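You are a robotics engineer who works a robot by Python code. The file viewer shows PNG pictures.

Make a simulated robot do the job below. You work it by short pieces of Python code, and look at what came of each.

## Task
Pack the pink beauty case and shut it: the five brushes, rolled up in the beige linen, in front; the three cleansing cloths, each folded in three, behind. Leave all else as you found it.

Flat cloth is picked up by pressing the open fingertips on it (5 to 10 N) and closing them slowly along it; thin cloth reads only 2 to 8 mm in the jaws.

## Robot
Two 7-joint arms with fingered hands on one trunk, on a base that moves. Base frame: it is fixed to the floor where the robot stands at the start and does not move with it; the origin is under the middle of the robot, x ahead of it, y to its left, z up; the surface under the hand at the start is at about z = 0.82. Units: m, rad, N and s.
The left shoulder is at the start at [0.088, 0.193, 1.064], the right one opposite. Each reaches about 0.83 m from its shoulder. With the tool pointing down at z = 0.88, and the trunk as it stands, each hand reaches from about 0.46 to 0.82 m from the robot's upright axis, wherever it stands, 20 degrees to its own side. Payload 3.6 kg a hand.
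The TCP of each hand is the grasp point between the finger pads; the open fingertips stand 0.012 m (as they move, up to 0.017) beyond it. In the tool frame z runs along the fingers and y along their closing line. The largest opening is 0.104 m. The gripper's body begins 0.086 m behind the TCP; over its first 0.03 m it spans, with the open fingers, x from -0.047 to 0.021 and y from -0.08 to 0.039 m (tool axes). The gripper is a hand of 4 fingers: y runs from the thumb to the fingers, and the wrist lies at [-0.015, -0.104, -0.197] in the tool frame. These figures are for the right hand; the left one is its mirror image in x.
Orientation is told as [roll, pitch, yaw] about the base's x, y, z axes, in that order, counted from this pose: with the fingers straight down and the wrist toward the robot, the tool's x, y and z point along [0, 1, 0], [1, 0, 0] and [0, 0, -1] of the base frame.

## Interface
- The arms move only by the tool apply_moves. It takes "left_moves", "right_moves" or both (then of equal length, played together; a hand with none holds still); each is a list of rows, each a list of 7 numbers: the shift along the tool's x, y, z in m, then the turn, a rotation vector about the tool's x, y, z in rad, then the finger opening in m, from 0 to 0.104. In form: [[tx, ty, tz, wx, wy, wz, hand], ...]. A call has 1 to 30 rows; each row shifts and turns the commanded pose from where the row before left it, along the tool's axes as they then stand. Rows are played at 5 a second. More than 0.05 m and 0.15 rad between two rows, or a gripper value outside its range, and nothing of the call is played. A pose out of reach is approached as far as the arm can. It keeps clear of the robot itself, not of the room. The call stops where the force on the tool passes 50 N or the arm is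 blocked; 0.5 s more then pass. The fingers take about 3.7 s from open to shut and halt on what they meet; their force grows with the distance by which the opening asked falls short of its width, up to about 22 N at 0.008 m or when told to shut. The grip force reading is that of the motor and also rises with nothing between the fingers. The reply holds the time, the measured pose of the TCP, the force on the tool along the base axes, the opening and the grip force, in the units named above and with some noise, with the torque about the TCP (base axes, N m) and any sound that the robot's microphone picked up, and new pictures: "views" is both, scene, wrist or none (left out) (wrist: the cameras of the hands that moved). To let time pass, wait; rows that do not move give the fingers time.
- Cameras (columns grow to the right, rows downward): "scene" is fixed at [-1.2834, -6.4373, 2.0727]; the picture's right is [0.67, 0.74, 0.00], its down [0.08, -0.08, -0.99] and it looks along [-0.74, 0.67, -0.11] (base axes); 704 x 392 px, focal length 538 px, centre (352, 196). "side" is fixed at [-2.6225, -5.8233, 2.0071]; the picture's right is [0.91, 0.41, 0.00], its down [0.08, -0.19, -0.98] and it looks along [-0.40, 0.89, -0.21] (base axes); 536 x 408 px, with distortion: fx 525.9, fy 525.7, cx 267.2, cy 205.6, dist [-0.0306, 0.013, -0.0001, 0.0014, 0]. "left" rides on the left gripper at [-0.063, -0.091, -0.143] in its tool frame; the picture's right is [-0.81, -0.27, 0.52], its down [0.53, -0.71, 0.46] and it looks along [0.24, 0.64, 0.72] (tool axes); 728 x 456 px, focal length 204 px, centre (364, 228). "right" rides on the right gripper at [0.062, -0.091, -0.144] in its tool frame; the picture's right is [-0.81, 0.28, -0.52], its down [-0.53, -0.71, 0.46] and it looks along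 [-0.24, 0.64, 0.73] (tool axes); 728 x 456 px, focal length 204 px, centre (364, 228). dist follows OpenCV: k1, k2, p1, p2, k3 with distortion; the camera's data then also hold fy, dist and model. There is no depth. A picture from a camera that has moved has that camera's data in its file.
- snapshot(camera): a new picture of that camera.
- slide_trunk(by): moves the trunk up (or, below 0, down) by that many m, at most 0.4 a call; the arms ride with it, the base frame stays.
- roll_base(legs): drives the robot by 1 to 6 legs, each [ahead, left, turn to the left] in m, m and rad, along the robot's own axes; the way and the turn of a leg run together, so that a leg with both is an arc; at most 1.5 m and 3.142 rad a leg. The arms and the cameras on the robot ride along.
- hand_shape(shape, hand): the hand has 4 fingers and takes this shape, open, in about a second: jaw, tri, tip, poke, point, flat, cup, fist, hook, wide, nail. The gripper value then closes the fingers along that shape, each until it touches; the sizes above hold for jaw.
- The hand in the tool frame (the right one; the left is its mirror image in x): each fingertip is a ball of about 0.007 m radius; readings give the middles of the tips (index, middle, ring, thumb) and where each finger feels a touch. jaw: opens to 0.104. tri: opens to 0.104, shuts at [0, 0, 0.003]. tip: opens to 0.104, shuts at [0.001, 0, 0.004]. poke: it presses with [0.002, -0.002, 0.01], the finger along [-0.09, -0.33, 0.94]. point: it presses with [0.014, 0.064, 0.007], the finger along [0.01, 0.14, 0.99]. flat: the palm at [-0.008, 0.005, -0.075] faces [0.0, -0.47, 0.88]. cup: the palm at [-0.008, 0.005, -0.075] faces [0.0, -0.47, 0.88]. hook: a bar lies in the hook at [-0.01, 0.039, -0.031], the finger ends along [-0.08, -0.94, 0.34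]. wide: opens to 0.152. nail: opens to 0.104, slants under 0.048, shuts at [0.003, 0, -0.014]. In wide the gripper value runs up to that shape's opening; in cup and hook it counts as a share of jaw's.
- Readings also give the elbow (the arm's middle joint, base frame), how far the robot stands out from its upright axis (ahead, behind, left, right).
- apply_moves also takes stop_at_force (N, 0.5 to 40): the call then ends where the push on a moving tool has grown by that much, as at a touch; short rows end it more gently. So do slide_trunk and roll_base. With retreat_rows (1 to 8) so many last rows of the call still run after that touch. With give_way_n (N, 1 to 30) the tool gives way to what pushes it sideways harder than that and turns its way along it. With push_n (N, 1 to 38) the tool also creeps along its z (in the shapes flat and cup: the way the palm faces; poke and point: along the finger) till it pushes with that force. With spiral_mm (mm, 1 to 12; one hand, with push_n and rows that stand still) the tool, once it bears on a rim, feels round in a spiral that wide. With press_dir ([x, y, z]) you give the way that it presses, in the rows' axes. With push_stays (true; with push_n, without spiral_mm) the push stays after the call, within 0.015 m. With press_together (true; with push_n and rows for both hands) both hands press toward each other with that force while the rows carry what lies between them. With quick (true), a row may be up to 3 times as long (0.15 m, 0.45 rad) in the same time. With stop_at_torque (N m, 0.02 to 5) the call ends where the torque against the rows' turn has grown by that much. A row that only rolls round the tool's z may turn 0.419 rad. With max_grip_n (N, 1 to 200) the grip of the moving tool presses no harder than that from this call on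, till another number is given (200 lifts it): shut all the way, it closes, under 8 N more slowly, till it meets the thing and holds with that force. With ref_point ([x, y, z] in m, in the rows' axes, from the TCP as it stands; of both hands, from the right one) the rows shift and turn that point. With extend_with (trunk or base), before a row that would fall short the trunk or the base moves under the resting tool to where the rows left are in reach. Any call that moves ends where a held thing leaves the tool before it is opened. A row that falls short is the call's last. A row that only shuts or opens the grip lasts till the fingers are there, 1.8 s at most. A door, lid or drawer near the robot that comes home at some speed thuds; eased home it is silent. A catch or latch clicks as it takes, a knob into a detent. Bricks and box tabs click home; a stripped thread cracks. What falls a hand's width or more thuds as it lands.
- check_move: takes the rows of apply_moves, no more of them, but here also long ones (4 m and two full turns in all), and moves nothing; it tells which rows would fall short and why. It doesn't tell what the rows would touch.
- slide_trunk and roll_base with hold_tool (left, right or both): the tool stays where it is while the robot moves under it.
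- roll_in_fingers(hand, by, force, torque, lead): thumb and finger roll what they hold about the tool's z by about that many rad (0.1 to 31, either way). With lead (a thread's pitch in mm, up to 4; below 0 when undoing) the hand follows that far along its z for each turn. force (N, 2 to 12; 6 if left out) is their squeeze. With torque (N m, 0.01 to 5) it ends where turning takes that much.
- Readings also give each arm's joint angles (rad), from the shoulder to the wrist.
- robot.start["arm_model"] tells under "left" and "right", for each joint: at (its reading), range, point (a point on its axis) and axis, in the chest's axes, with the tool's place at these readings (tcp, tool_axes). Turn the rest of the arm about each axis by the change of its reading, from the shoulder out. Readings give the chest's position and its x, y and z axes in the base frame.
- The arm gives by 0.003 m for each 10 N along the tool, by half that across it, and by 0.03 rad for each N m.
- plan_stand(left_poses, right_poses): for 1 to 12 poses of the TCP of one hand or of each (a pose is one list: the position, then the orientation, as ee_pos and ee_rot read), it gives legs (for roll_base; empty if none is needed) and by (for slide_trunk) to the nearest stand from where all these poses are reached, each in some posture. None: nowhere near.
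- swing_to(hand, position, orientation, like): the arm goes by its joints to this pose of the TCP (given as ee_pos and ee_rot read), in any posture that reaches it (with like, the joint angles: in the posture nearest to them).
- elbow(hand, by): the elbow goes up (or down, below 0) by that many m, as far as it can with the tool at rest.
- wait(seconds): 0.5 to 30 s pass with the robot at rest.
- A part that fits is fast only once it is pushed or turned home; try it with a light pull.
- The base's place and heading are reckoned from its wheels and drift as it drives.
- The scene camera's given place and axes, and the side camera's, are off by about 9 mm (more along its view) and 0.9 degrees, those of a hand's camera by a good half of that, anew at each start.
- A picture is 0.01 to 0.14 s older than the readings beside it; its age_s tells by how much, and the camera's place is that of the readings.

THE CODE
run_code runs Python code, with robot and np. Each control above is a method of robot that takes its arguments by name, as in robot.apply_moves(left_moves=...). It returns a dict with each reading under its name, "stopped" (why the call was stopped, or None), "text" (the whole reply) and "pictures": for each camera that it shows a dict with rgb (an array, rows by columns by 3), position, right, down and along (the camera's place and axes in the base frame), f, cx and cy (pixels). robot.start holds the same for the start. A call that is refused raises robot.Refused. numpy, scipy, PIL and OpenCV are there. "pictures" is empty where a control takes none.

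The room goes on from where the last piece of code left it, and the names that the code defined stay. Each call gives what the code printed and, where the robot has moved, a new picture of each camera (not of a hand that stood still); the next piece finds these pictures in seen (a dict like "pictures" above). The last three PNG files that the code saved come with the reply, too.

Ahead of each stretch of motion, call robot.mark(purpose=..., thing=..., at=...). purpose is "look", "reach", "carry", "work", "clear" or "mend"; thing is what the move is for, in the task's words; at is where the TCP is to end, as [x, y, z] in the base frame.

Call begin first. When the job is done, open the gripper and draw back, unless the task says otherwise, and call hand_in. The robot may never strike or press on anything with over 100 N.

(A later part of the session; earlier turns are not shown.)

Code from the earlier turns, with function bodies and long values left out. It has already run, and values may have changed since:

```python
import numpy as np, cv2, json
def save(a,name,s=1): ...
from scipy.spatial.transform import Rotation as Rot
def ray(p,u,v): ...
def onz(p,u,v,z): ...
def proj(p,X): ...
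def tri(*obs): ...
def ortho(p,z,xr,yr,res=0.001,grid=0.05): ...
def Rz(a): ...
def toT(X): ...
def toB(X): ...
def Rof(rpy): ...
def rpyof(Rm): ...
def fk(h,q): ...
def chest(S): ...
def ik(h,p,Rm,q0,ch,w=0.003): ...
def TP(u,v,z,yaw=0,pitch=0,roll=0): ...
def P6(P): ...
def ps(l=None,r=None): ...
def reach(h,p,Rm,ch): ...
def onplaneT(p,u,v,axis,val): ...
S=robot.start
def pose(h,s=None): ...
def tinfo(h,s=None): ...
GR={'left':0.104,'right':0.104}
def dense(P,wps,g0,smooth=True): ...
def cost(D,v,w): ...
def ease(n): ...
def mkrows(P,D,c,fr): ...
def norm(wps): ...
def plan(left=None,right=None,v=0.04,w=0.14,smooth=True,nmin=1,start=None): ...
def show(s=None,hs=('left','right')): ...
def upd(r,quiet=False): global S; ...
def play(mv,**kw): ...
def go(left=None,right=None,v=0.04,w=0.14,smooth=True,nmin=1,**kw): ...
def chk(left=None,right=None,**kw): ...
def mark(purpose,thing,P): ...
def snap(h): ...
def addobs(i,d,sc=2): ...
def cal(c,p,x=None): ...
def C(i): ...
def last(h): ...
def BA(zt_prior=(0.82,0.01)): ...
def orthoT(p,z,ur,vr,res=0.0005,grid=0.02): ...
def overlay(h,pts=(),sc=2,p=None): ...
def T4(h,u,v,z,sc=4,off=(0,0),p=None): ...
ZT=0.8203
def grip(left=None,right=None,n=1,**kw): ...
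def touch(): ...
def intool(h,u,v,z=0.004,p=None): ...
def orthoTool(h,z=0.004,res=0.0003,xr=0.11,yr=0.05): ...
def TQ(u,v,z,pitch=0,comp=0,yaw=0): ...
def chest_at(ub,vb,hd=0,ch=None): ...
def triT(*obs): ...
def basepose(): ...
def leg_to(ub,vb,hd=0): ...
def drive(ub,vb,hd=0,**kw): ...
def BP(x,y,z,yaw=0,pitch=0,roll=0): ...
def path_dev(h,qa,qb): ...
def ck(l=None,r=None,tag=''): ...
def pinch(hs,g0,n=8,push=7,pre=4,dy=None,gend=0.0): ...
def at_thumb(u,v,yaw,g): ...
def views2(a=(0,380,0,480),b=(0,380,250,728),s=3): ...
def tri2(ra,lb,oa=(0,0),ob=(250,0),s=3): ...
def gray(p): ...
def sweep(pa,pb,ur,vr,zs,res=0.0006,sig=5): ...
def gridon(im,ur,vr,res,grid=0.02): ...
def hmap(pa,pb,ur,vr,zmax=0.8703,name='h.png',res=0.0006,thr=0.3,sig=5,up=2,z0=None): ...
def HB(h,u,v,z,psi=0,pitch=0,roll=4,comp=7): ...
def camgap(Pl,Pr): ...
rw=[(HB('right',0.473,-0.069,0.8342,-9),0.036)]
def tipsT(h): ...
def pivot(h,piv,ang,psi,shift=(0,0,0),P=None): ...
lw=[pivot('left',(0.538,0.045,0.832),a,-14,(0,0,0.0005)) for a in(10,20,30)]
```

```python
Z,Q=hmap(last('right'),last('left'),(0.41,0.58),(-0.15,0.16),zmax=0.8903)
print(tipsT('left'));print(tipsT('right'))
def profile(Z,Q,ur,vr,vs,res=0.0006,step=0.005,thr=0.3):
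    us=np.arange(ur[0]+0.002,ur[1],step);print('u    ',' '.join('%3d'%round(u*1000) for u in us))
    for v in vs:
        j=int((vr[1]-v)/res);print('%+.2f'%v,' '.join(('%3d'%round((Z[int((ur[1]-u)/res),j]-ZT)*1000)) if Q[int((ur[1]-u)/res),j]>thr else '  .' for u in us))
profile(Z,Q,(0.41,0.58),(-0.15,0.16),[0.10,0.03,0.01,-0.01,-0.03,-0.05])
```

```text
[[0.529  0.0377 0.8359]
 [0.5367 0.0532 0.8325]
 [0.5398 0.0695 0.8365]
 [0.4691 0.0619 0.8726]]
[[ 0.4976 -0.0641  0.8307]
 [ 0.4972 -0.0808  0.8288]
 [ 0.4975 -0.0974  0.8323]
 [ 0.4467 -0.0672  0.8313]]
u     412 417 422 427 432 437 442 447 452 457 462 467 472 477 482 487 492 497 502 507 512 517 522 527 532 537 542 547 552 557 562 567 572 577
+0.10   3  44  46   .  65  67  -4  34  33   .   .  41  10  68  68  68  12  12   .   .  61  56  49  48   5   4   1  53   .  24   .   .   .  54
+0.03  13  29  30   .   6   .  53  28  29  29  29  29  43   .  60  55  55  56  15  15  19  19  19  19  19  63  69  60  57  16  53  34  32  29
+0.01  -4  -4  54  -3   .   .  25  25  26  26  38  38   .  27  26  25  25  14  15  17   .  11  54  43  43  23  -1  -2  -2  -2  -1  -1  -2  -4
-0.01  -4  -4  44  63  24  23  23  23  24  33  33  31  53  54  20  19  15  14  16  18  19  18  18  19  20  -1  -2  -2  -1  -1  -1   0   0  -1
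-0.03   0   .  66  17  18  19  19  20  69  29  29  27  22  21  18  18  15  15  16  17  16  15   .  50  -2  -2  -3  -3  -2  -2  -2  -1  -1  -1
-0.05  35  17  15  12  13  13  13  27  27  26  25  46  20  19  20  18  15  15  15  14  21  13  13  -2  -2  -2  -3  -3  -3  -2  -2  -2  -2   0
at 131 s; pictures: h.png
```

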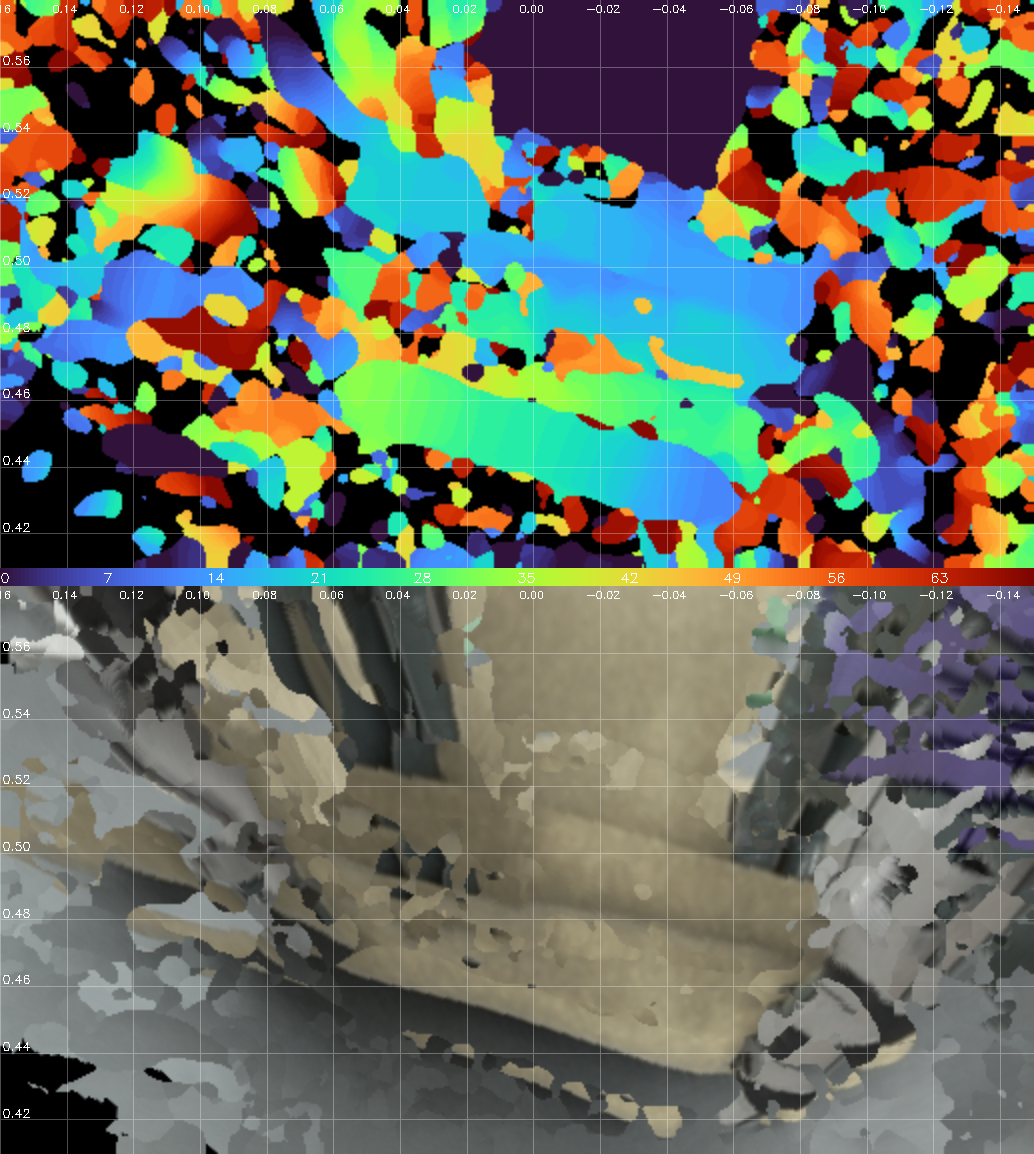

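```python
Pr=HB('right',0.468,-0.041,0.8365,-13,2,10,10)
print(camgap(pose('left'),Pr),camgap(pose('left'),pivot('right',(0.502,-0.045,0.832),30,-14,P=Pr)))
rw=[(HB('right',0.468,-0.068,0.837,-10,1,5,8),0.08),(Pr,0.088)]
ck(None,rw)
mark('reach','brushes in the beige linen',Pr)
go(right=rw,v=0.012);show()
grip(right=0.04,n=8,max_grip_n=2,views='wrist');snap('left');show();touch();views2()
```

```text
0.10948892543750403 0.03172497372197534
 | every row is in reach
   left_touch: [[-0.0052, 0.0336, 0.0091], [0.0106, 0.0335, 0.0058], -, -] | right joints allow a turn about the tool's z of: [1.047, -3.84] | stops so far: 1
left uvz,yaw,pitch,roll [0.5017, 0.0524, 0.8575, -16.4, 29.1, -5.2] w 0.0601 gf 2.0 F [-0.2, 0.1, 1.4] q [1.986, 0.454, -1.433, 1.461, 1.395, -1.475, 0.763]
right uvz,yaw,pitch,roll [0.4679, -0.0413, 0.8361, -2.9, 0.2, 10.0] w 0.0897 gf 0.1 F [0.2, 0.3, -0.1] q [1.761, 0.691, -1.415, 2.121, 0.66, -1.414, 1.529]
   left_touch: [[-0.0052, 0.0329, 0.0086], [0.0116, 0.0345, 0.006], -, -] | right_touch: [[0.0054, 0.0305, 0.007], -, -, -] | right joints allow a turn about the tool's z of: [1.047, -3.84] | stops so far: 1
left uvz,yaw,pitch,roll [0.5016, 0.0524, 0.8575, -16.4, 29.1, -5.3] w 0.0597 gf 2.1 F [-0.6, 0.3, 1.8] q [1.986, 0.454, -1.433, 1.461, 1.395, -1.475, 0.763]
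right uvz,yaw,pitch,roll [0.4678, -0.0414, 0.8363, -2.9, 0.2, 10.0] w 0.053 gf 2.3 F [0.3, 0.4, -0.1] q [1.761, 0.693, -1.415, 2.122, 0.658, -1.414, 1.529]
left touch [[-0.0052, 0.0329, 0.0086], [0.0116, 0.0345, 0.006], None, None] tips [[-0.0064, 0.0362, 0.0035], [0.0107, 0.0386, 0.0045], [0.0274, 0.038, 0.0001], [0.0003, -0.0369, 0.0032]]
right touch [[0.0054, 0.0305, 0.007], None, None, None] tips [[0.0064, 0.0347, 0.0041], [-0.0105, 0.0345, 0.004], [-0.0273, 0.0294, 0.0001], [-0.0003, -0.033, 0.0033]]
at 141 s; pictures: scene, right, side, a.png, b.png
```

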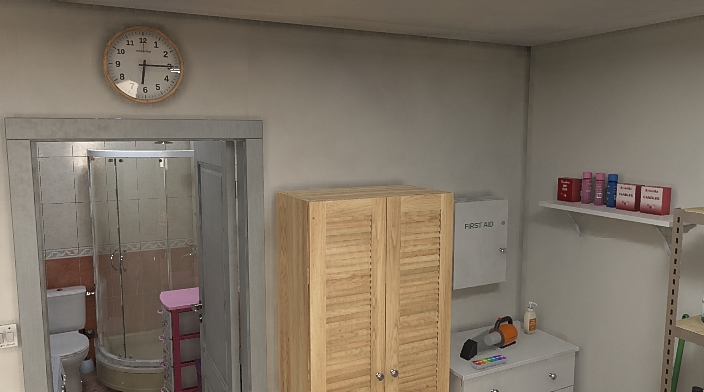

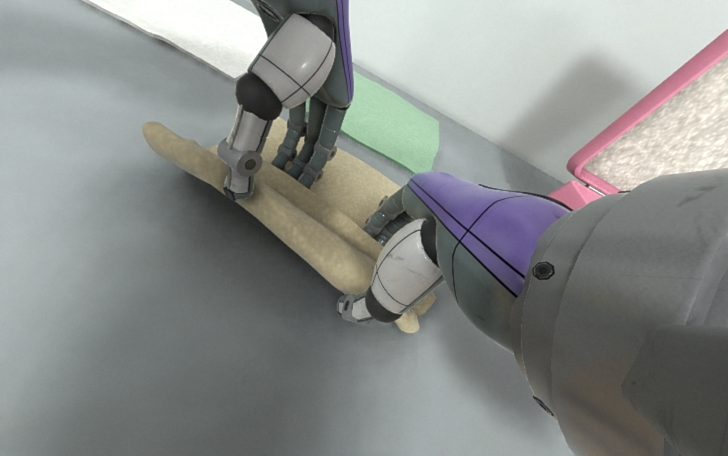

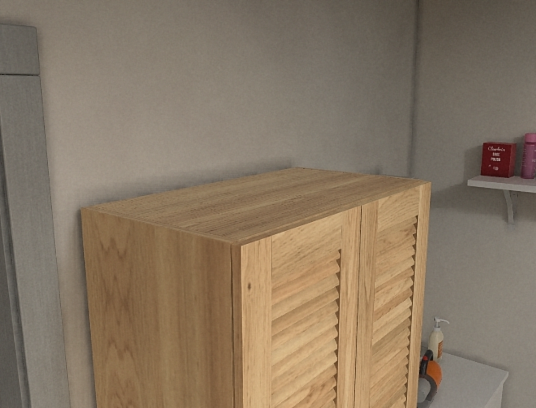

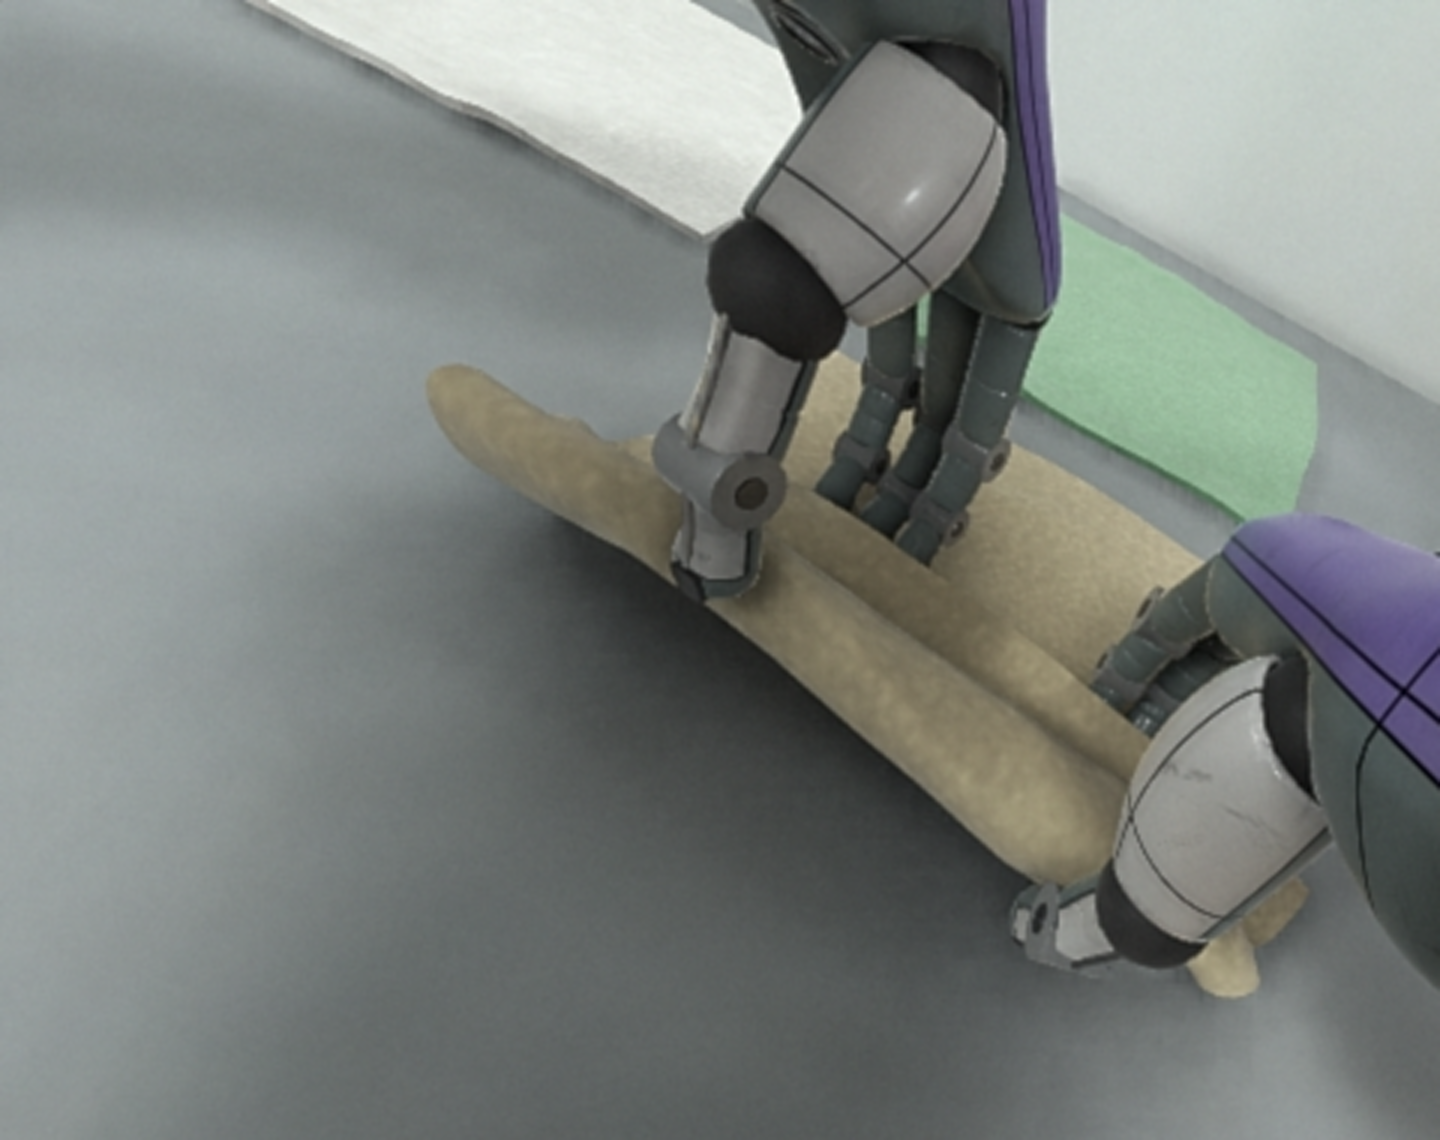

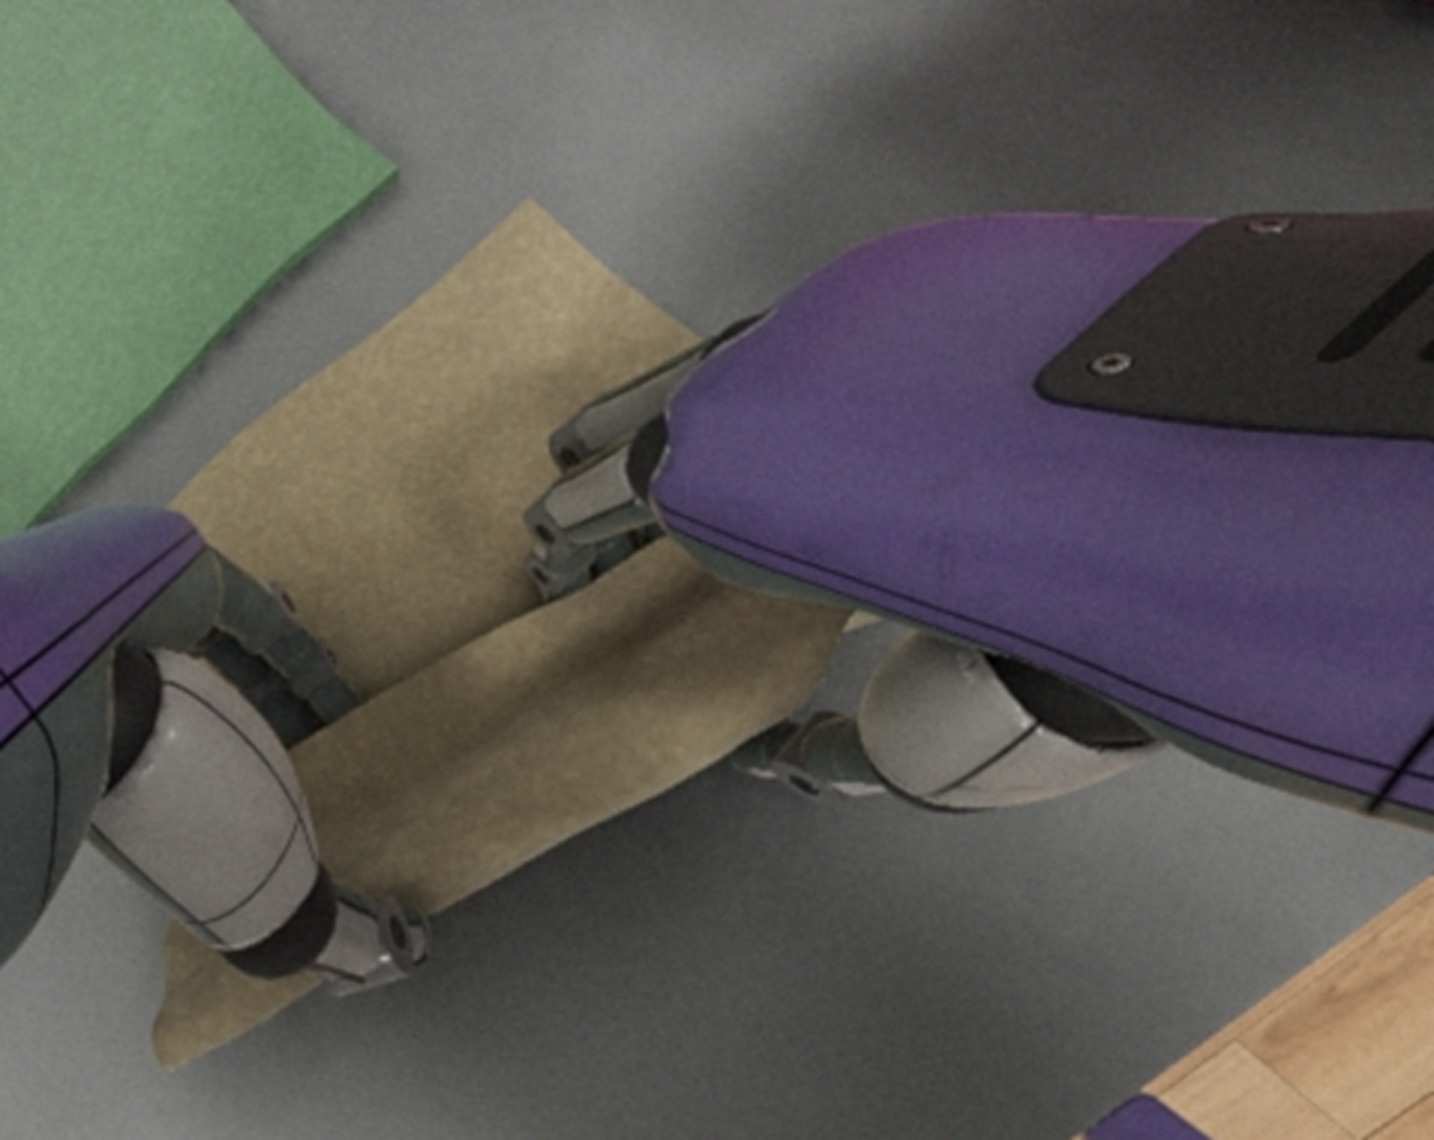

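```python
def HF(h,u,v,z,psi,pitch,roll,comp,tip=None):
    "pose that puts the middle fingertip's centre at (u,v,z)"
    Rm=HB(h,0,0,0,psi,pitch,roll,comp)[1];tip=np.array(S[h+'_fingertips'][1] if tip is None else tip)
    return toB([u,v,z])-Rm@tip,Rm
print(tipsT('left'),tipsT('right'))
lw=[HF('left',0.530,0.056,0.8335,-9,36,6,8),HF('left',0.518,0.058,0.8335,-6,46,7,8),HF('left',0.510,0.060,0.834,-4,55,7,8)]
rw=[HF('right',0.502,-0.056,0.8325,-10,20,10,10),HF('right',0.502,-0.056,0.833,-7,39,10,10),HF('right',0.502,-0.056,0.834,-4,55,10,10)]
print([round(camgap(a,b),3) for a,b in zip(lw,rw)]);ck(lw,rw)
```

```text
[[0.5287 0.0374 0.8374]
 [0.5343 0.0534 0.8339]
 [0.5399 0.0695 0.8367]
 [0.4691 0.0619 0.8726]] [[ 0.5028 -0.0361  0.8333]
 [ 0.5018 -0.0527  0.8304]
 [ 0.4958 -0.0697  0.8314]
 [ 0.4349 -0.0394  0.8331]]
[np.float64(0.082), np.float64(0.061), np.float64(0.057)]
 | every row is in reach
at 144 s; pictures: scene, right, side
```

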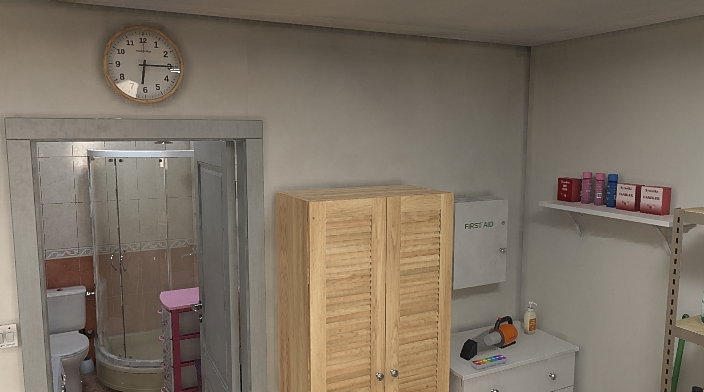

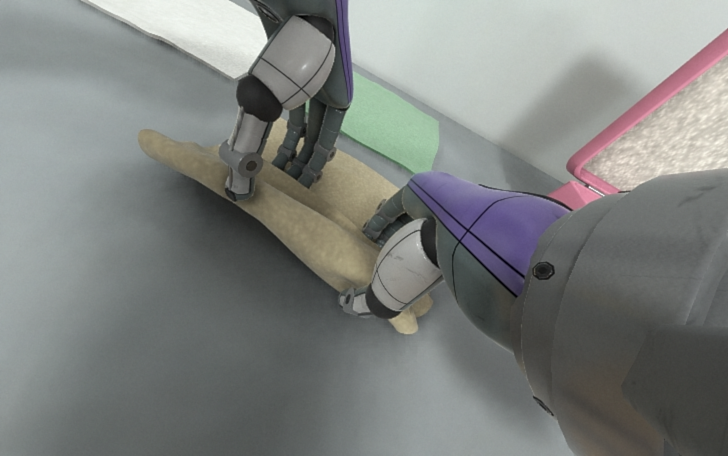

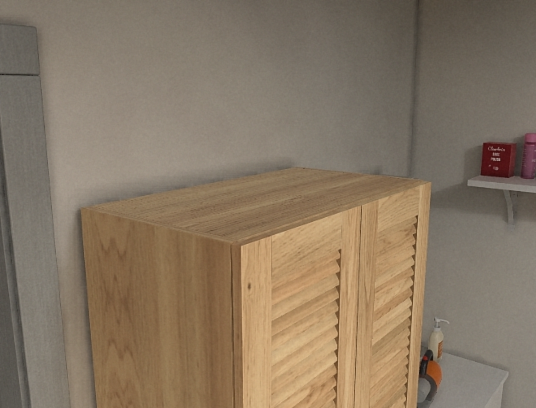

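```python
def refresh():
    global S
    r=robot.snapshot(camera='right')
    if 'right_ee_pos' in r: upd(r,True)
    else: print(r.keys())
refresh();show();touch()
mark('work','beige linen roll',lw[-1])
go(lw,rw,v=0.008,w=0.06,views='wrist');show();touch();views2()
```

```text
dict_keys(['stopped', 'text', 'taken', 'pictures'])
left uvz,yaw,pitch,roll [0.5016, 0.0524, 0.8575, -16.4, 29.1, -5.3] w 0.0597 gf 2.1 F [-0.6, 0.3, 1.8] q [1.986, 0.454, -1.433, 1.461, 1.395, -1.475, 0.763]
right uvz,yaw,pitch,roll [0.4678, -0.0414, 0.8363, -2.9, 0.2, 10.0] w 0.053 gf 2.3 F [0.3, 0.4, -0.1] q [1.761, 0.693, -1.415, 2.122, 0.658, -1.414, 1.529]
left touch [[-0.0052, 0.0329, 0.0086], [0.0116, 0.0345, 0.006], None, None] tips [[-0.0064, 0.0362, 0.0035], [0.0107, 0.0386, 0.0045], [0.0274, 0.038, 0.0001], [0.0003, -0.0369, 0.0032]]
right touch [[0.0054, 0.0305, 0.007], None, None, None] tips [[0.0064, 0.0347, 0.0041], [-0.0105, 0.0345, 0.004], [-0.0273, 0.0294, 0.0001], [-0.0003, -0.033, 0.0033]]
   right_touch: [[0.0053, 0.0173, 0.005], -, -, -] | left joints allow a turn about the tool's z of: [1.047, -0.873] | right joints allow a turn about the tool's z of: [1.047, -1.222] | stops so far: 1
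left uvz,yaw,pitch,roll [0.4909, 0.057, 0.8692, -17.3, 53.3, -18.0] w 0.0394 gf 0.0 F [-0.3, 0.4, -0.2] q [1.979, 0.281, -1.396, 0.949, 1.702, -1.737, 0.613]
right uvz,yaw,pitch,roll [0.486, -0.0513, 0.8662, 12.5, 51.9, 23.5] w 0.0331 gf 0.5 F [0.3, 0.7, -0.2] q [1.897, 0.393, -1.281, 1.103, 1.674, -1.688, 0.771]
left touch None tips [[-0.0055, 0.0268, 0.0034], [0.0106, 0.0274, 0.0037], [0.0279, 0.0283, 0.0003], [-0.0006, -0.0282, 0.003]]
right touch [[0.0053, 0.0173, 0.005], None, None, None] tips [[0.0052, 0.0237, 0.0044], [-0.0116, 0.0228, 0.0033], [-0.0269, 0.0173, -0.0006], [-0.0004, -0.0229, 0.0028]]
at 152 s; pictures: scene, right, left, side, a.png, b.png
```

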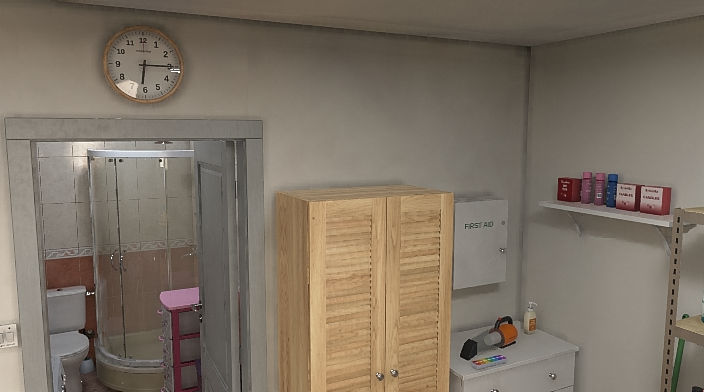

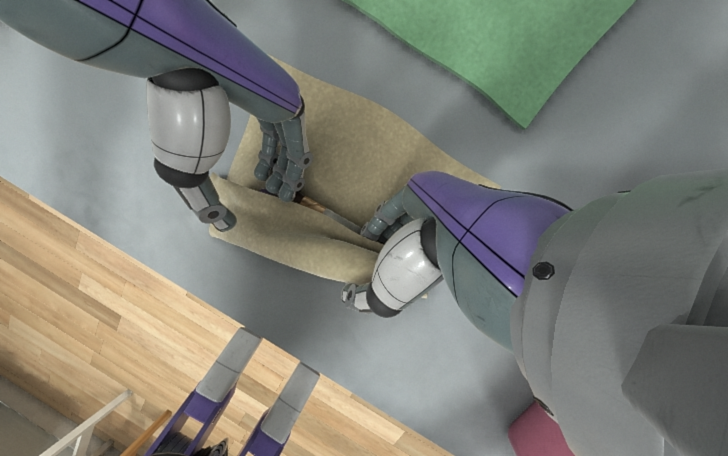

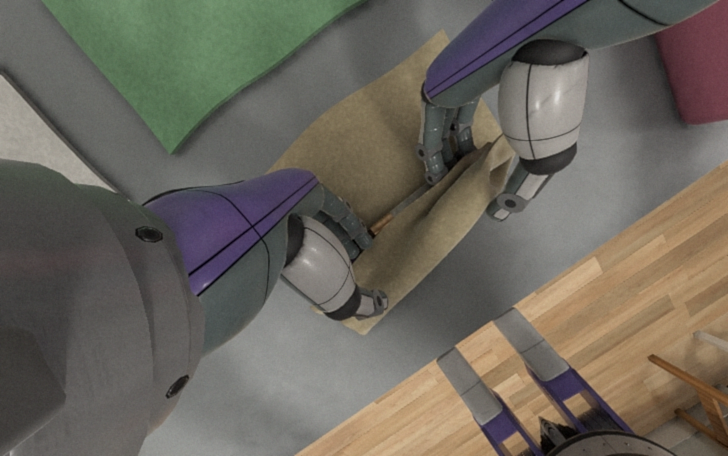

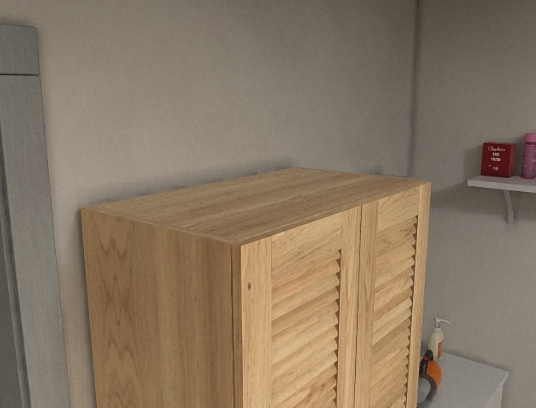

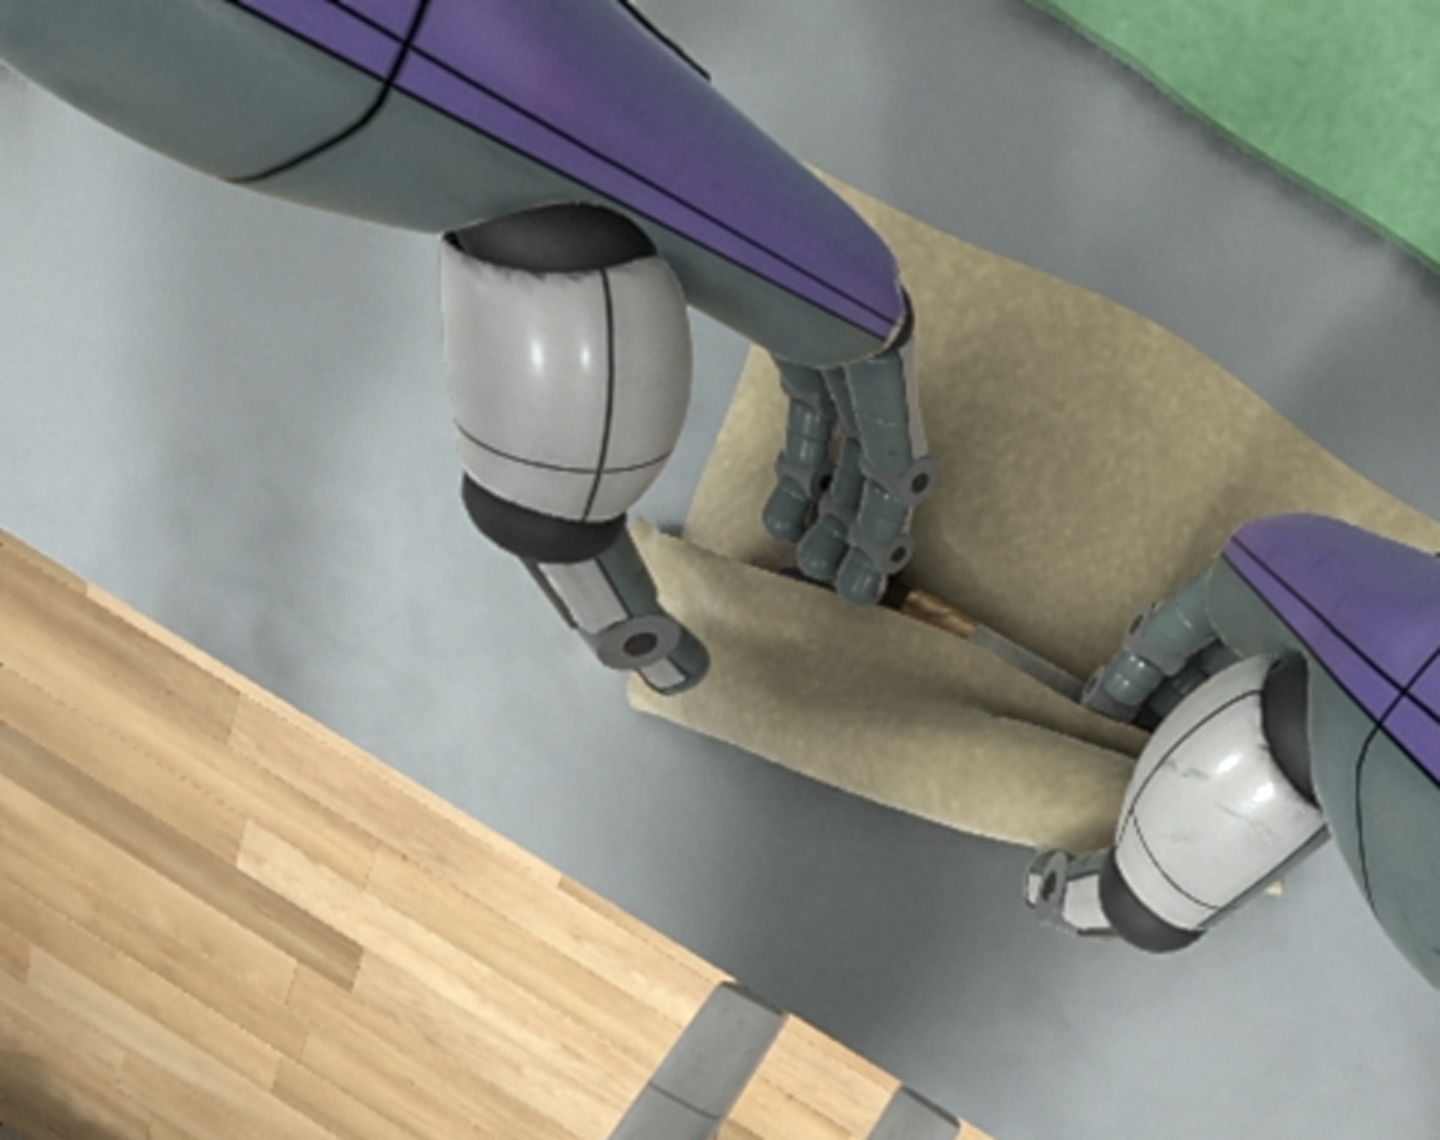

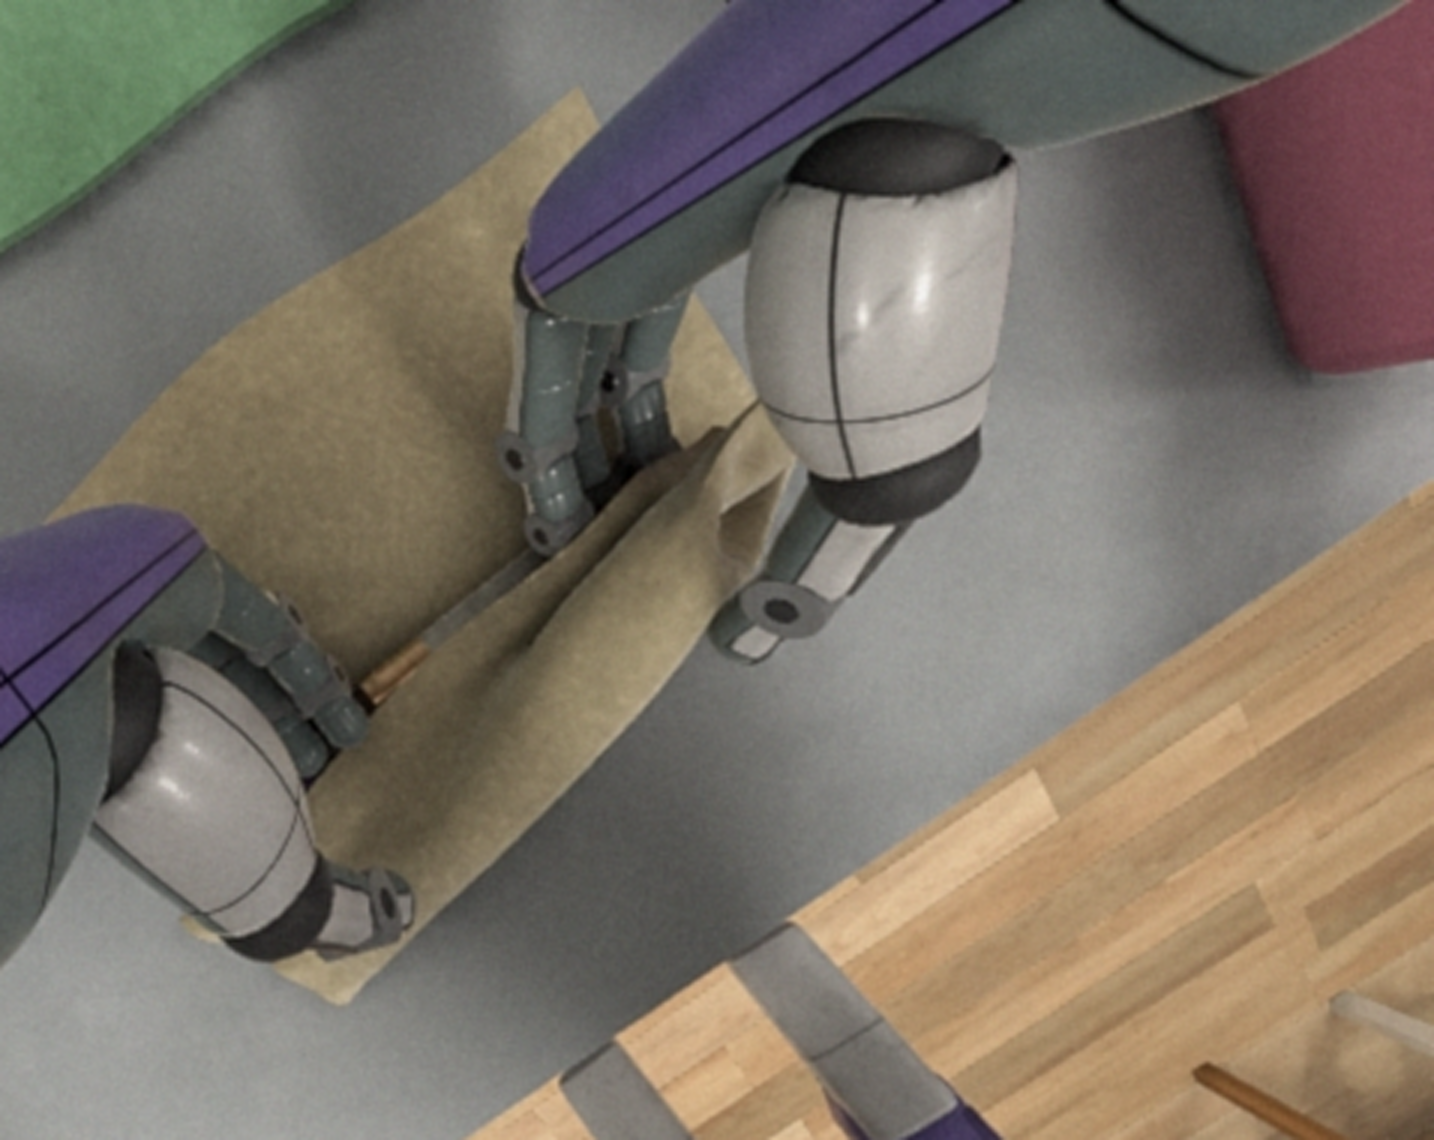

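```python
Z,Q=hmap(last('right'),last('left'),(0.41,0.58),(-0.15,0.16),zmax=0.8903)
print(tipsT('left'));print(tipsT('right'))
profile(Z,Q,(0.41,0.58),(-0.15,0.16),[0.10,0.07,0.05,0.03,0.01,-0.01,-0.03,-0.05])
save(orthoT(last('right'),0.832,(0.42,0.66),(-0.15,0.16),0.0003,0.01),'a.png');save(orthoT(last('left'),0.832,(0.42,0.66),(-0.15,0.16),0.0003,0.01),'b.png')
```

```text
[[0.5032 0.0466 0.8468]
 [0.504  0.0622 0.8432]
 [0.5081 0.0793 0.8412]
 [0.4723 0.0612 0.8902]]
[[ 0.4974 -0.0421  0.8463]
 [ 0.4959 -0.0586  0.8435]
 [ 0.494  -0.075   0.8463]
 [ 0.47   -0.0541  0.8825]]
u     412 417 422 427 432 437 442 447 452 457 462 467 472 477 482 487 492 497 502 507 512 517 522 527 532 537 542 547 552 557 562 567 572 577
+0.10  15  17  20  38  42   .   .   9  -4  -4   0   7  28   .   .   .   .  64  62  62  62  63  64  66  69   .   .   .   3   .   .   .  69  69
+0.07  14  19  24  29  32  38  49  54  59  64  13  14  15  33  14  16  18  22  19  18  50  50  49  66  50  50  51   .   .  18  21   .   .  68
+0.05  34  16  22  28  32  34  35  36  35  33  31  20  67  15  36  22  23  25  26  27  26  29  30  31  33  35  42  63  67  54  -4   .   .  69
+0.03  42  14  20  27  33  37  38  39  41  41  40  42  19  18  16  12  17  10   9   9   7  68  68   3   1  37  37  38  42  -4  -4  -1  67  -2
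+0.01   6  25  25  24  29  35  39  41  42  46  48  47  43  43  21  14  14  16   9   9  15  26  49  55  -4  -4  -4  -4  -4  34  -4  -4  -4  -4
-0.01   5  57  16  21  26  32  40  44  45  46  50  53  54  50  50  20  22  20  -3   0  17  38  56  60  -4  -4  -4  -4  -4  -4  -4  -4  -4  -4
-0.03  48  49  60  61   .  29  36  42  47  49  50  52  56  59  56  33  35  35  38  18  18  20  -4  -4  -4  -4  -4  -4  -4  -4  -4  31  -4  -4
-0.05  54   .   .   .   .   .   .  43  47  48   8  32  57  58  60  61  36  38  39  29  29  29  31  33  35  39  50  57  61  64  10  63  63  -4
at 152 s; pictures: h.png, a.png, b.png
```

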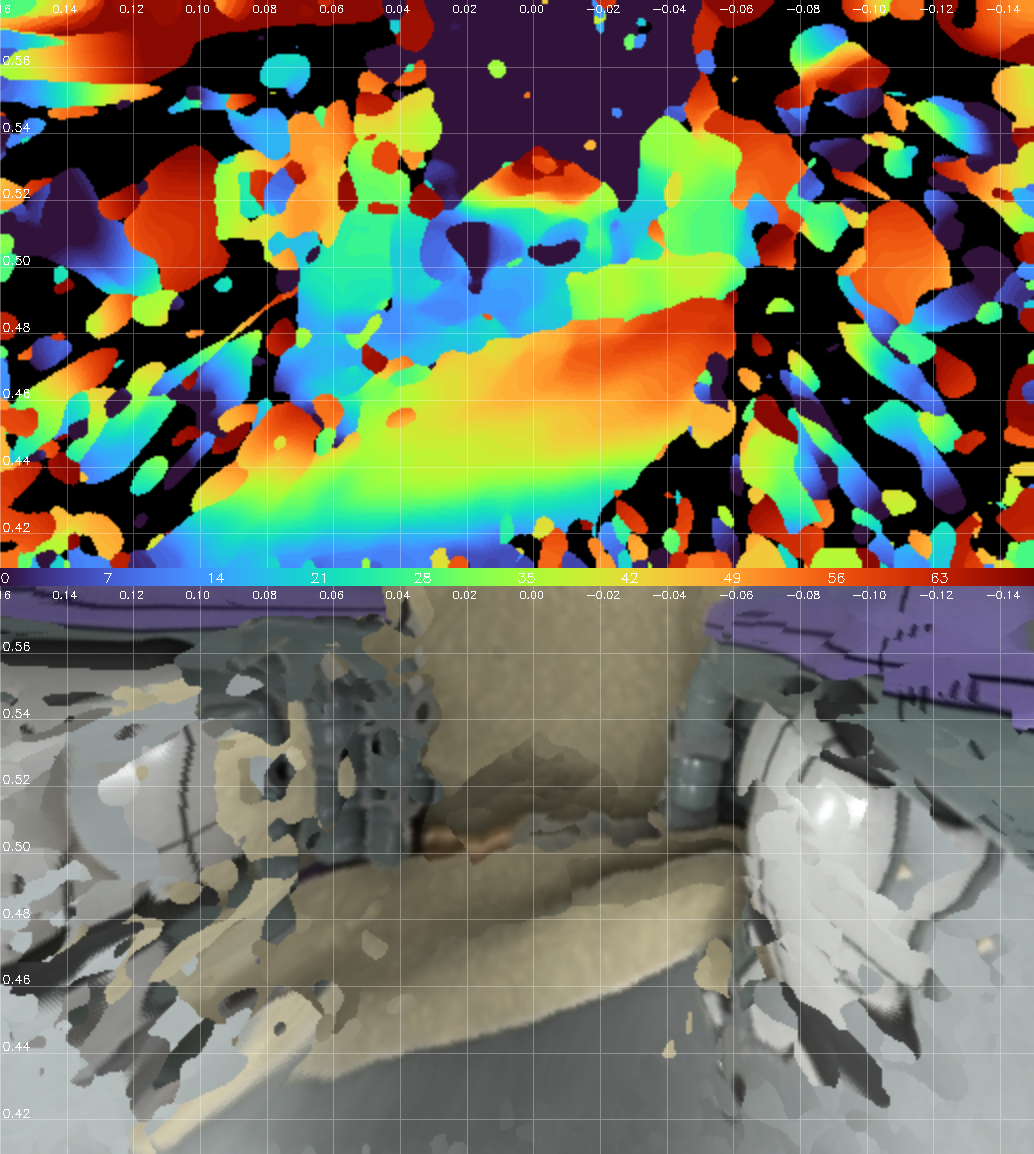

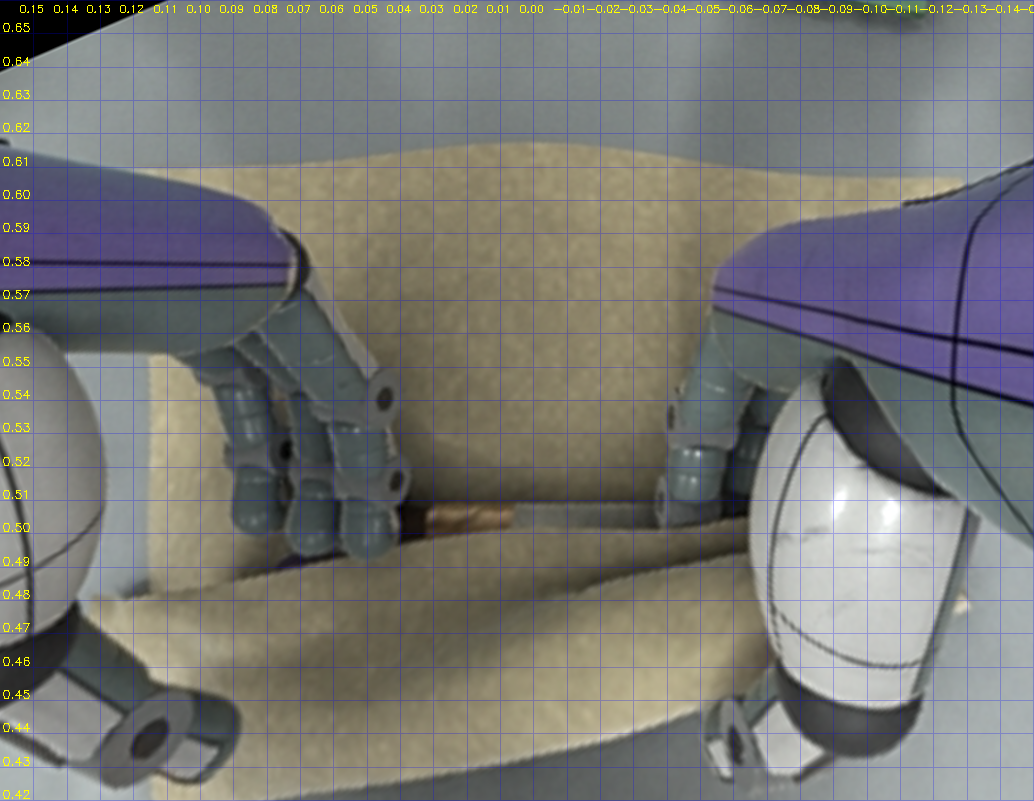

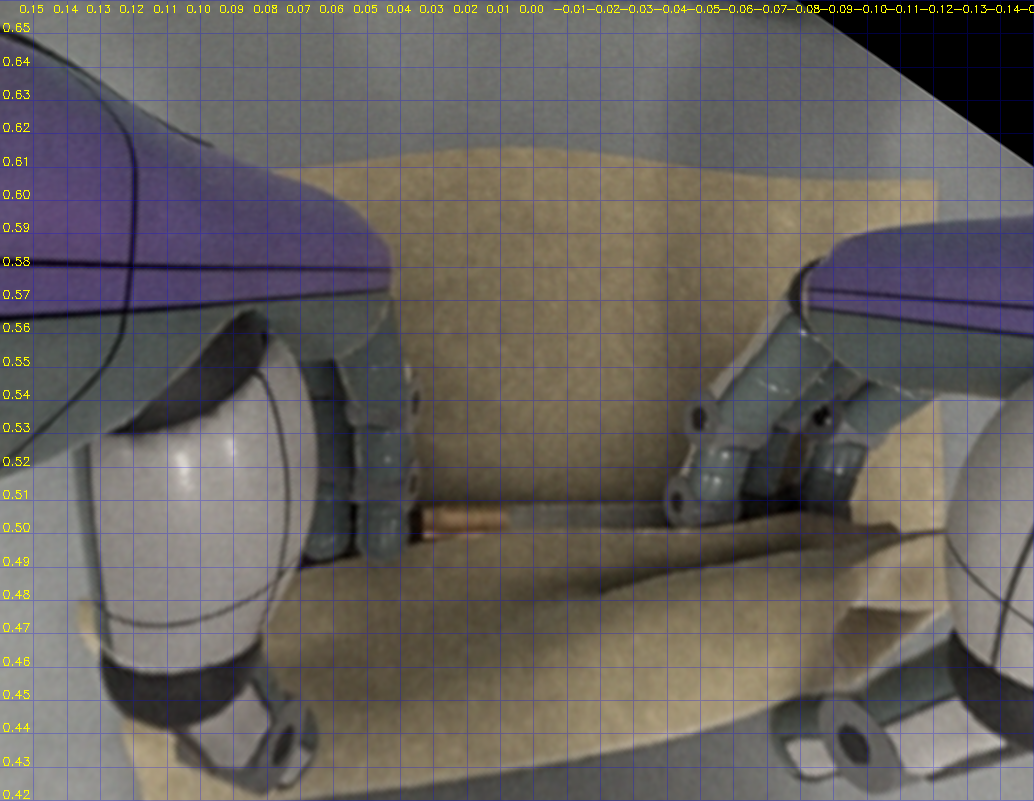

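```python
Pl=HB('left',0.466,0.048,0.8355,2,1,6,7)
lw=[(HB('left',0.478,0.053,0.874,-2,35,7,8),0.07),(HB('left',0.468,0.05,0.862,1,10,6,7),0.102),(Pl,0.104)]
ck(lw)
mark('mend','brushes in the beige linen',Pl)
go(lw,v=0.012,w=0.1,max_grip_n=3,views='wrist');snap('right');show();touch();views2()
```

```text
| every row is in reach
   right_touch: [[0.005, 0.0175, 0.0046], -, -, -] | left joints allow a turn about the tool's z of: [3.491, -1.745] | stops so far: 1
left uvz,yaw,pitch,roll [0.4658, 0.0483, 0.8353, -5.3, 0.5, -5.9] w 0.0983 gf 0.0 F [-0.5, 0.5, -0.2] q [1.89, 0.686, -1.55, 2.105, 0.726, -1.332, 1.45]
right uvz,yaw,pitch,roll [0.4862, -0.0512, 0.8662, 12.5, 51.9, 23.4] w 0.0331 gf 0.0 F [0.4, 0.4, -0.3] q [1.899, 0.393, -1.281, 1.103, 1.674, -1.688, 0.773]
left touch None tips [[-0.0069, 0.0584, 0.0033], [0.0114, 0.0588, 0.0036], [0.0284, 0.06, 0.0], [0.0002, -0.0599, 0.0013]]
right touch [[0.005, 0.0175, 0.0046], None, None, None] tips [[0.0052, 0.0237, 0.0044], [-0.0116, 0.0228, 0.0033], [-0.0269, 0.0173, -0.0006], [-0.0004, -0.0229, 0.0028]]
at 155 s; pictures: scene, left, side, a.png, b.png
```

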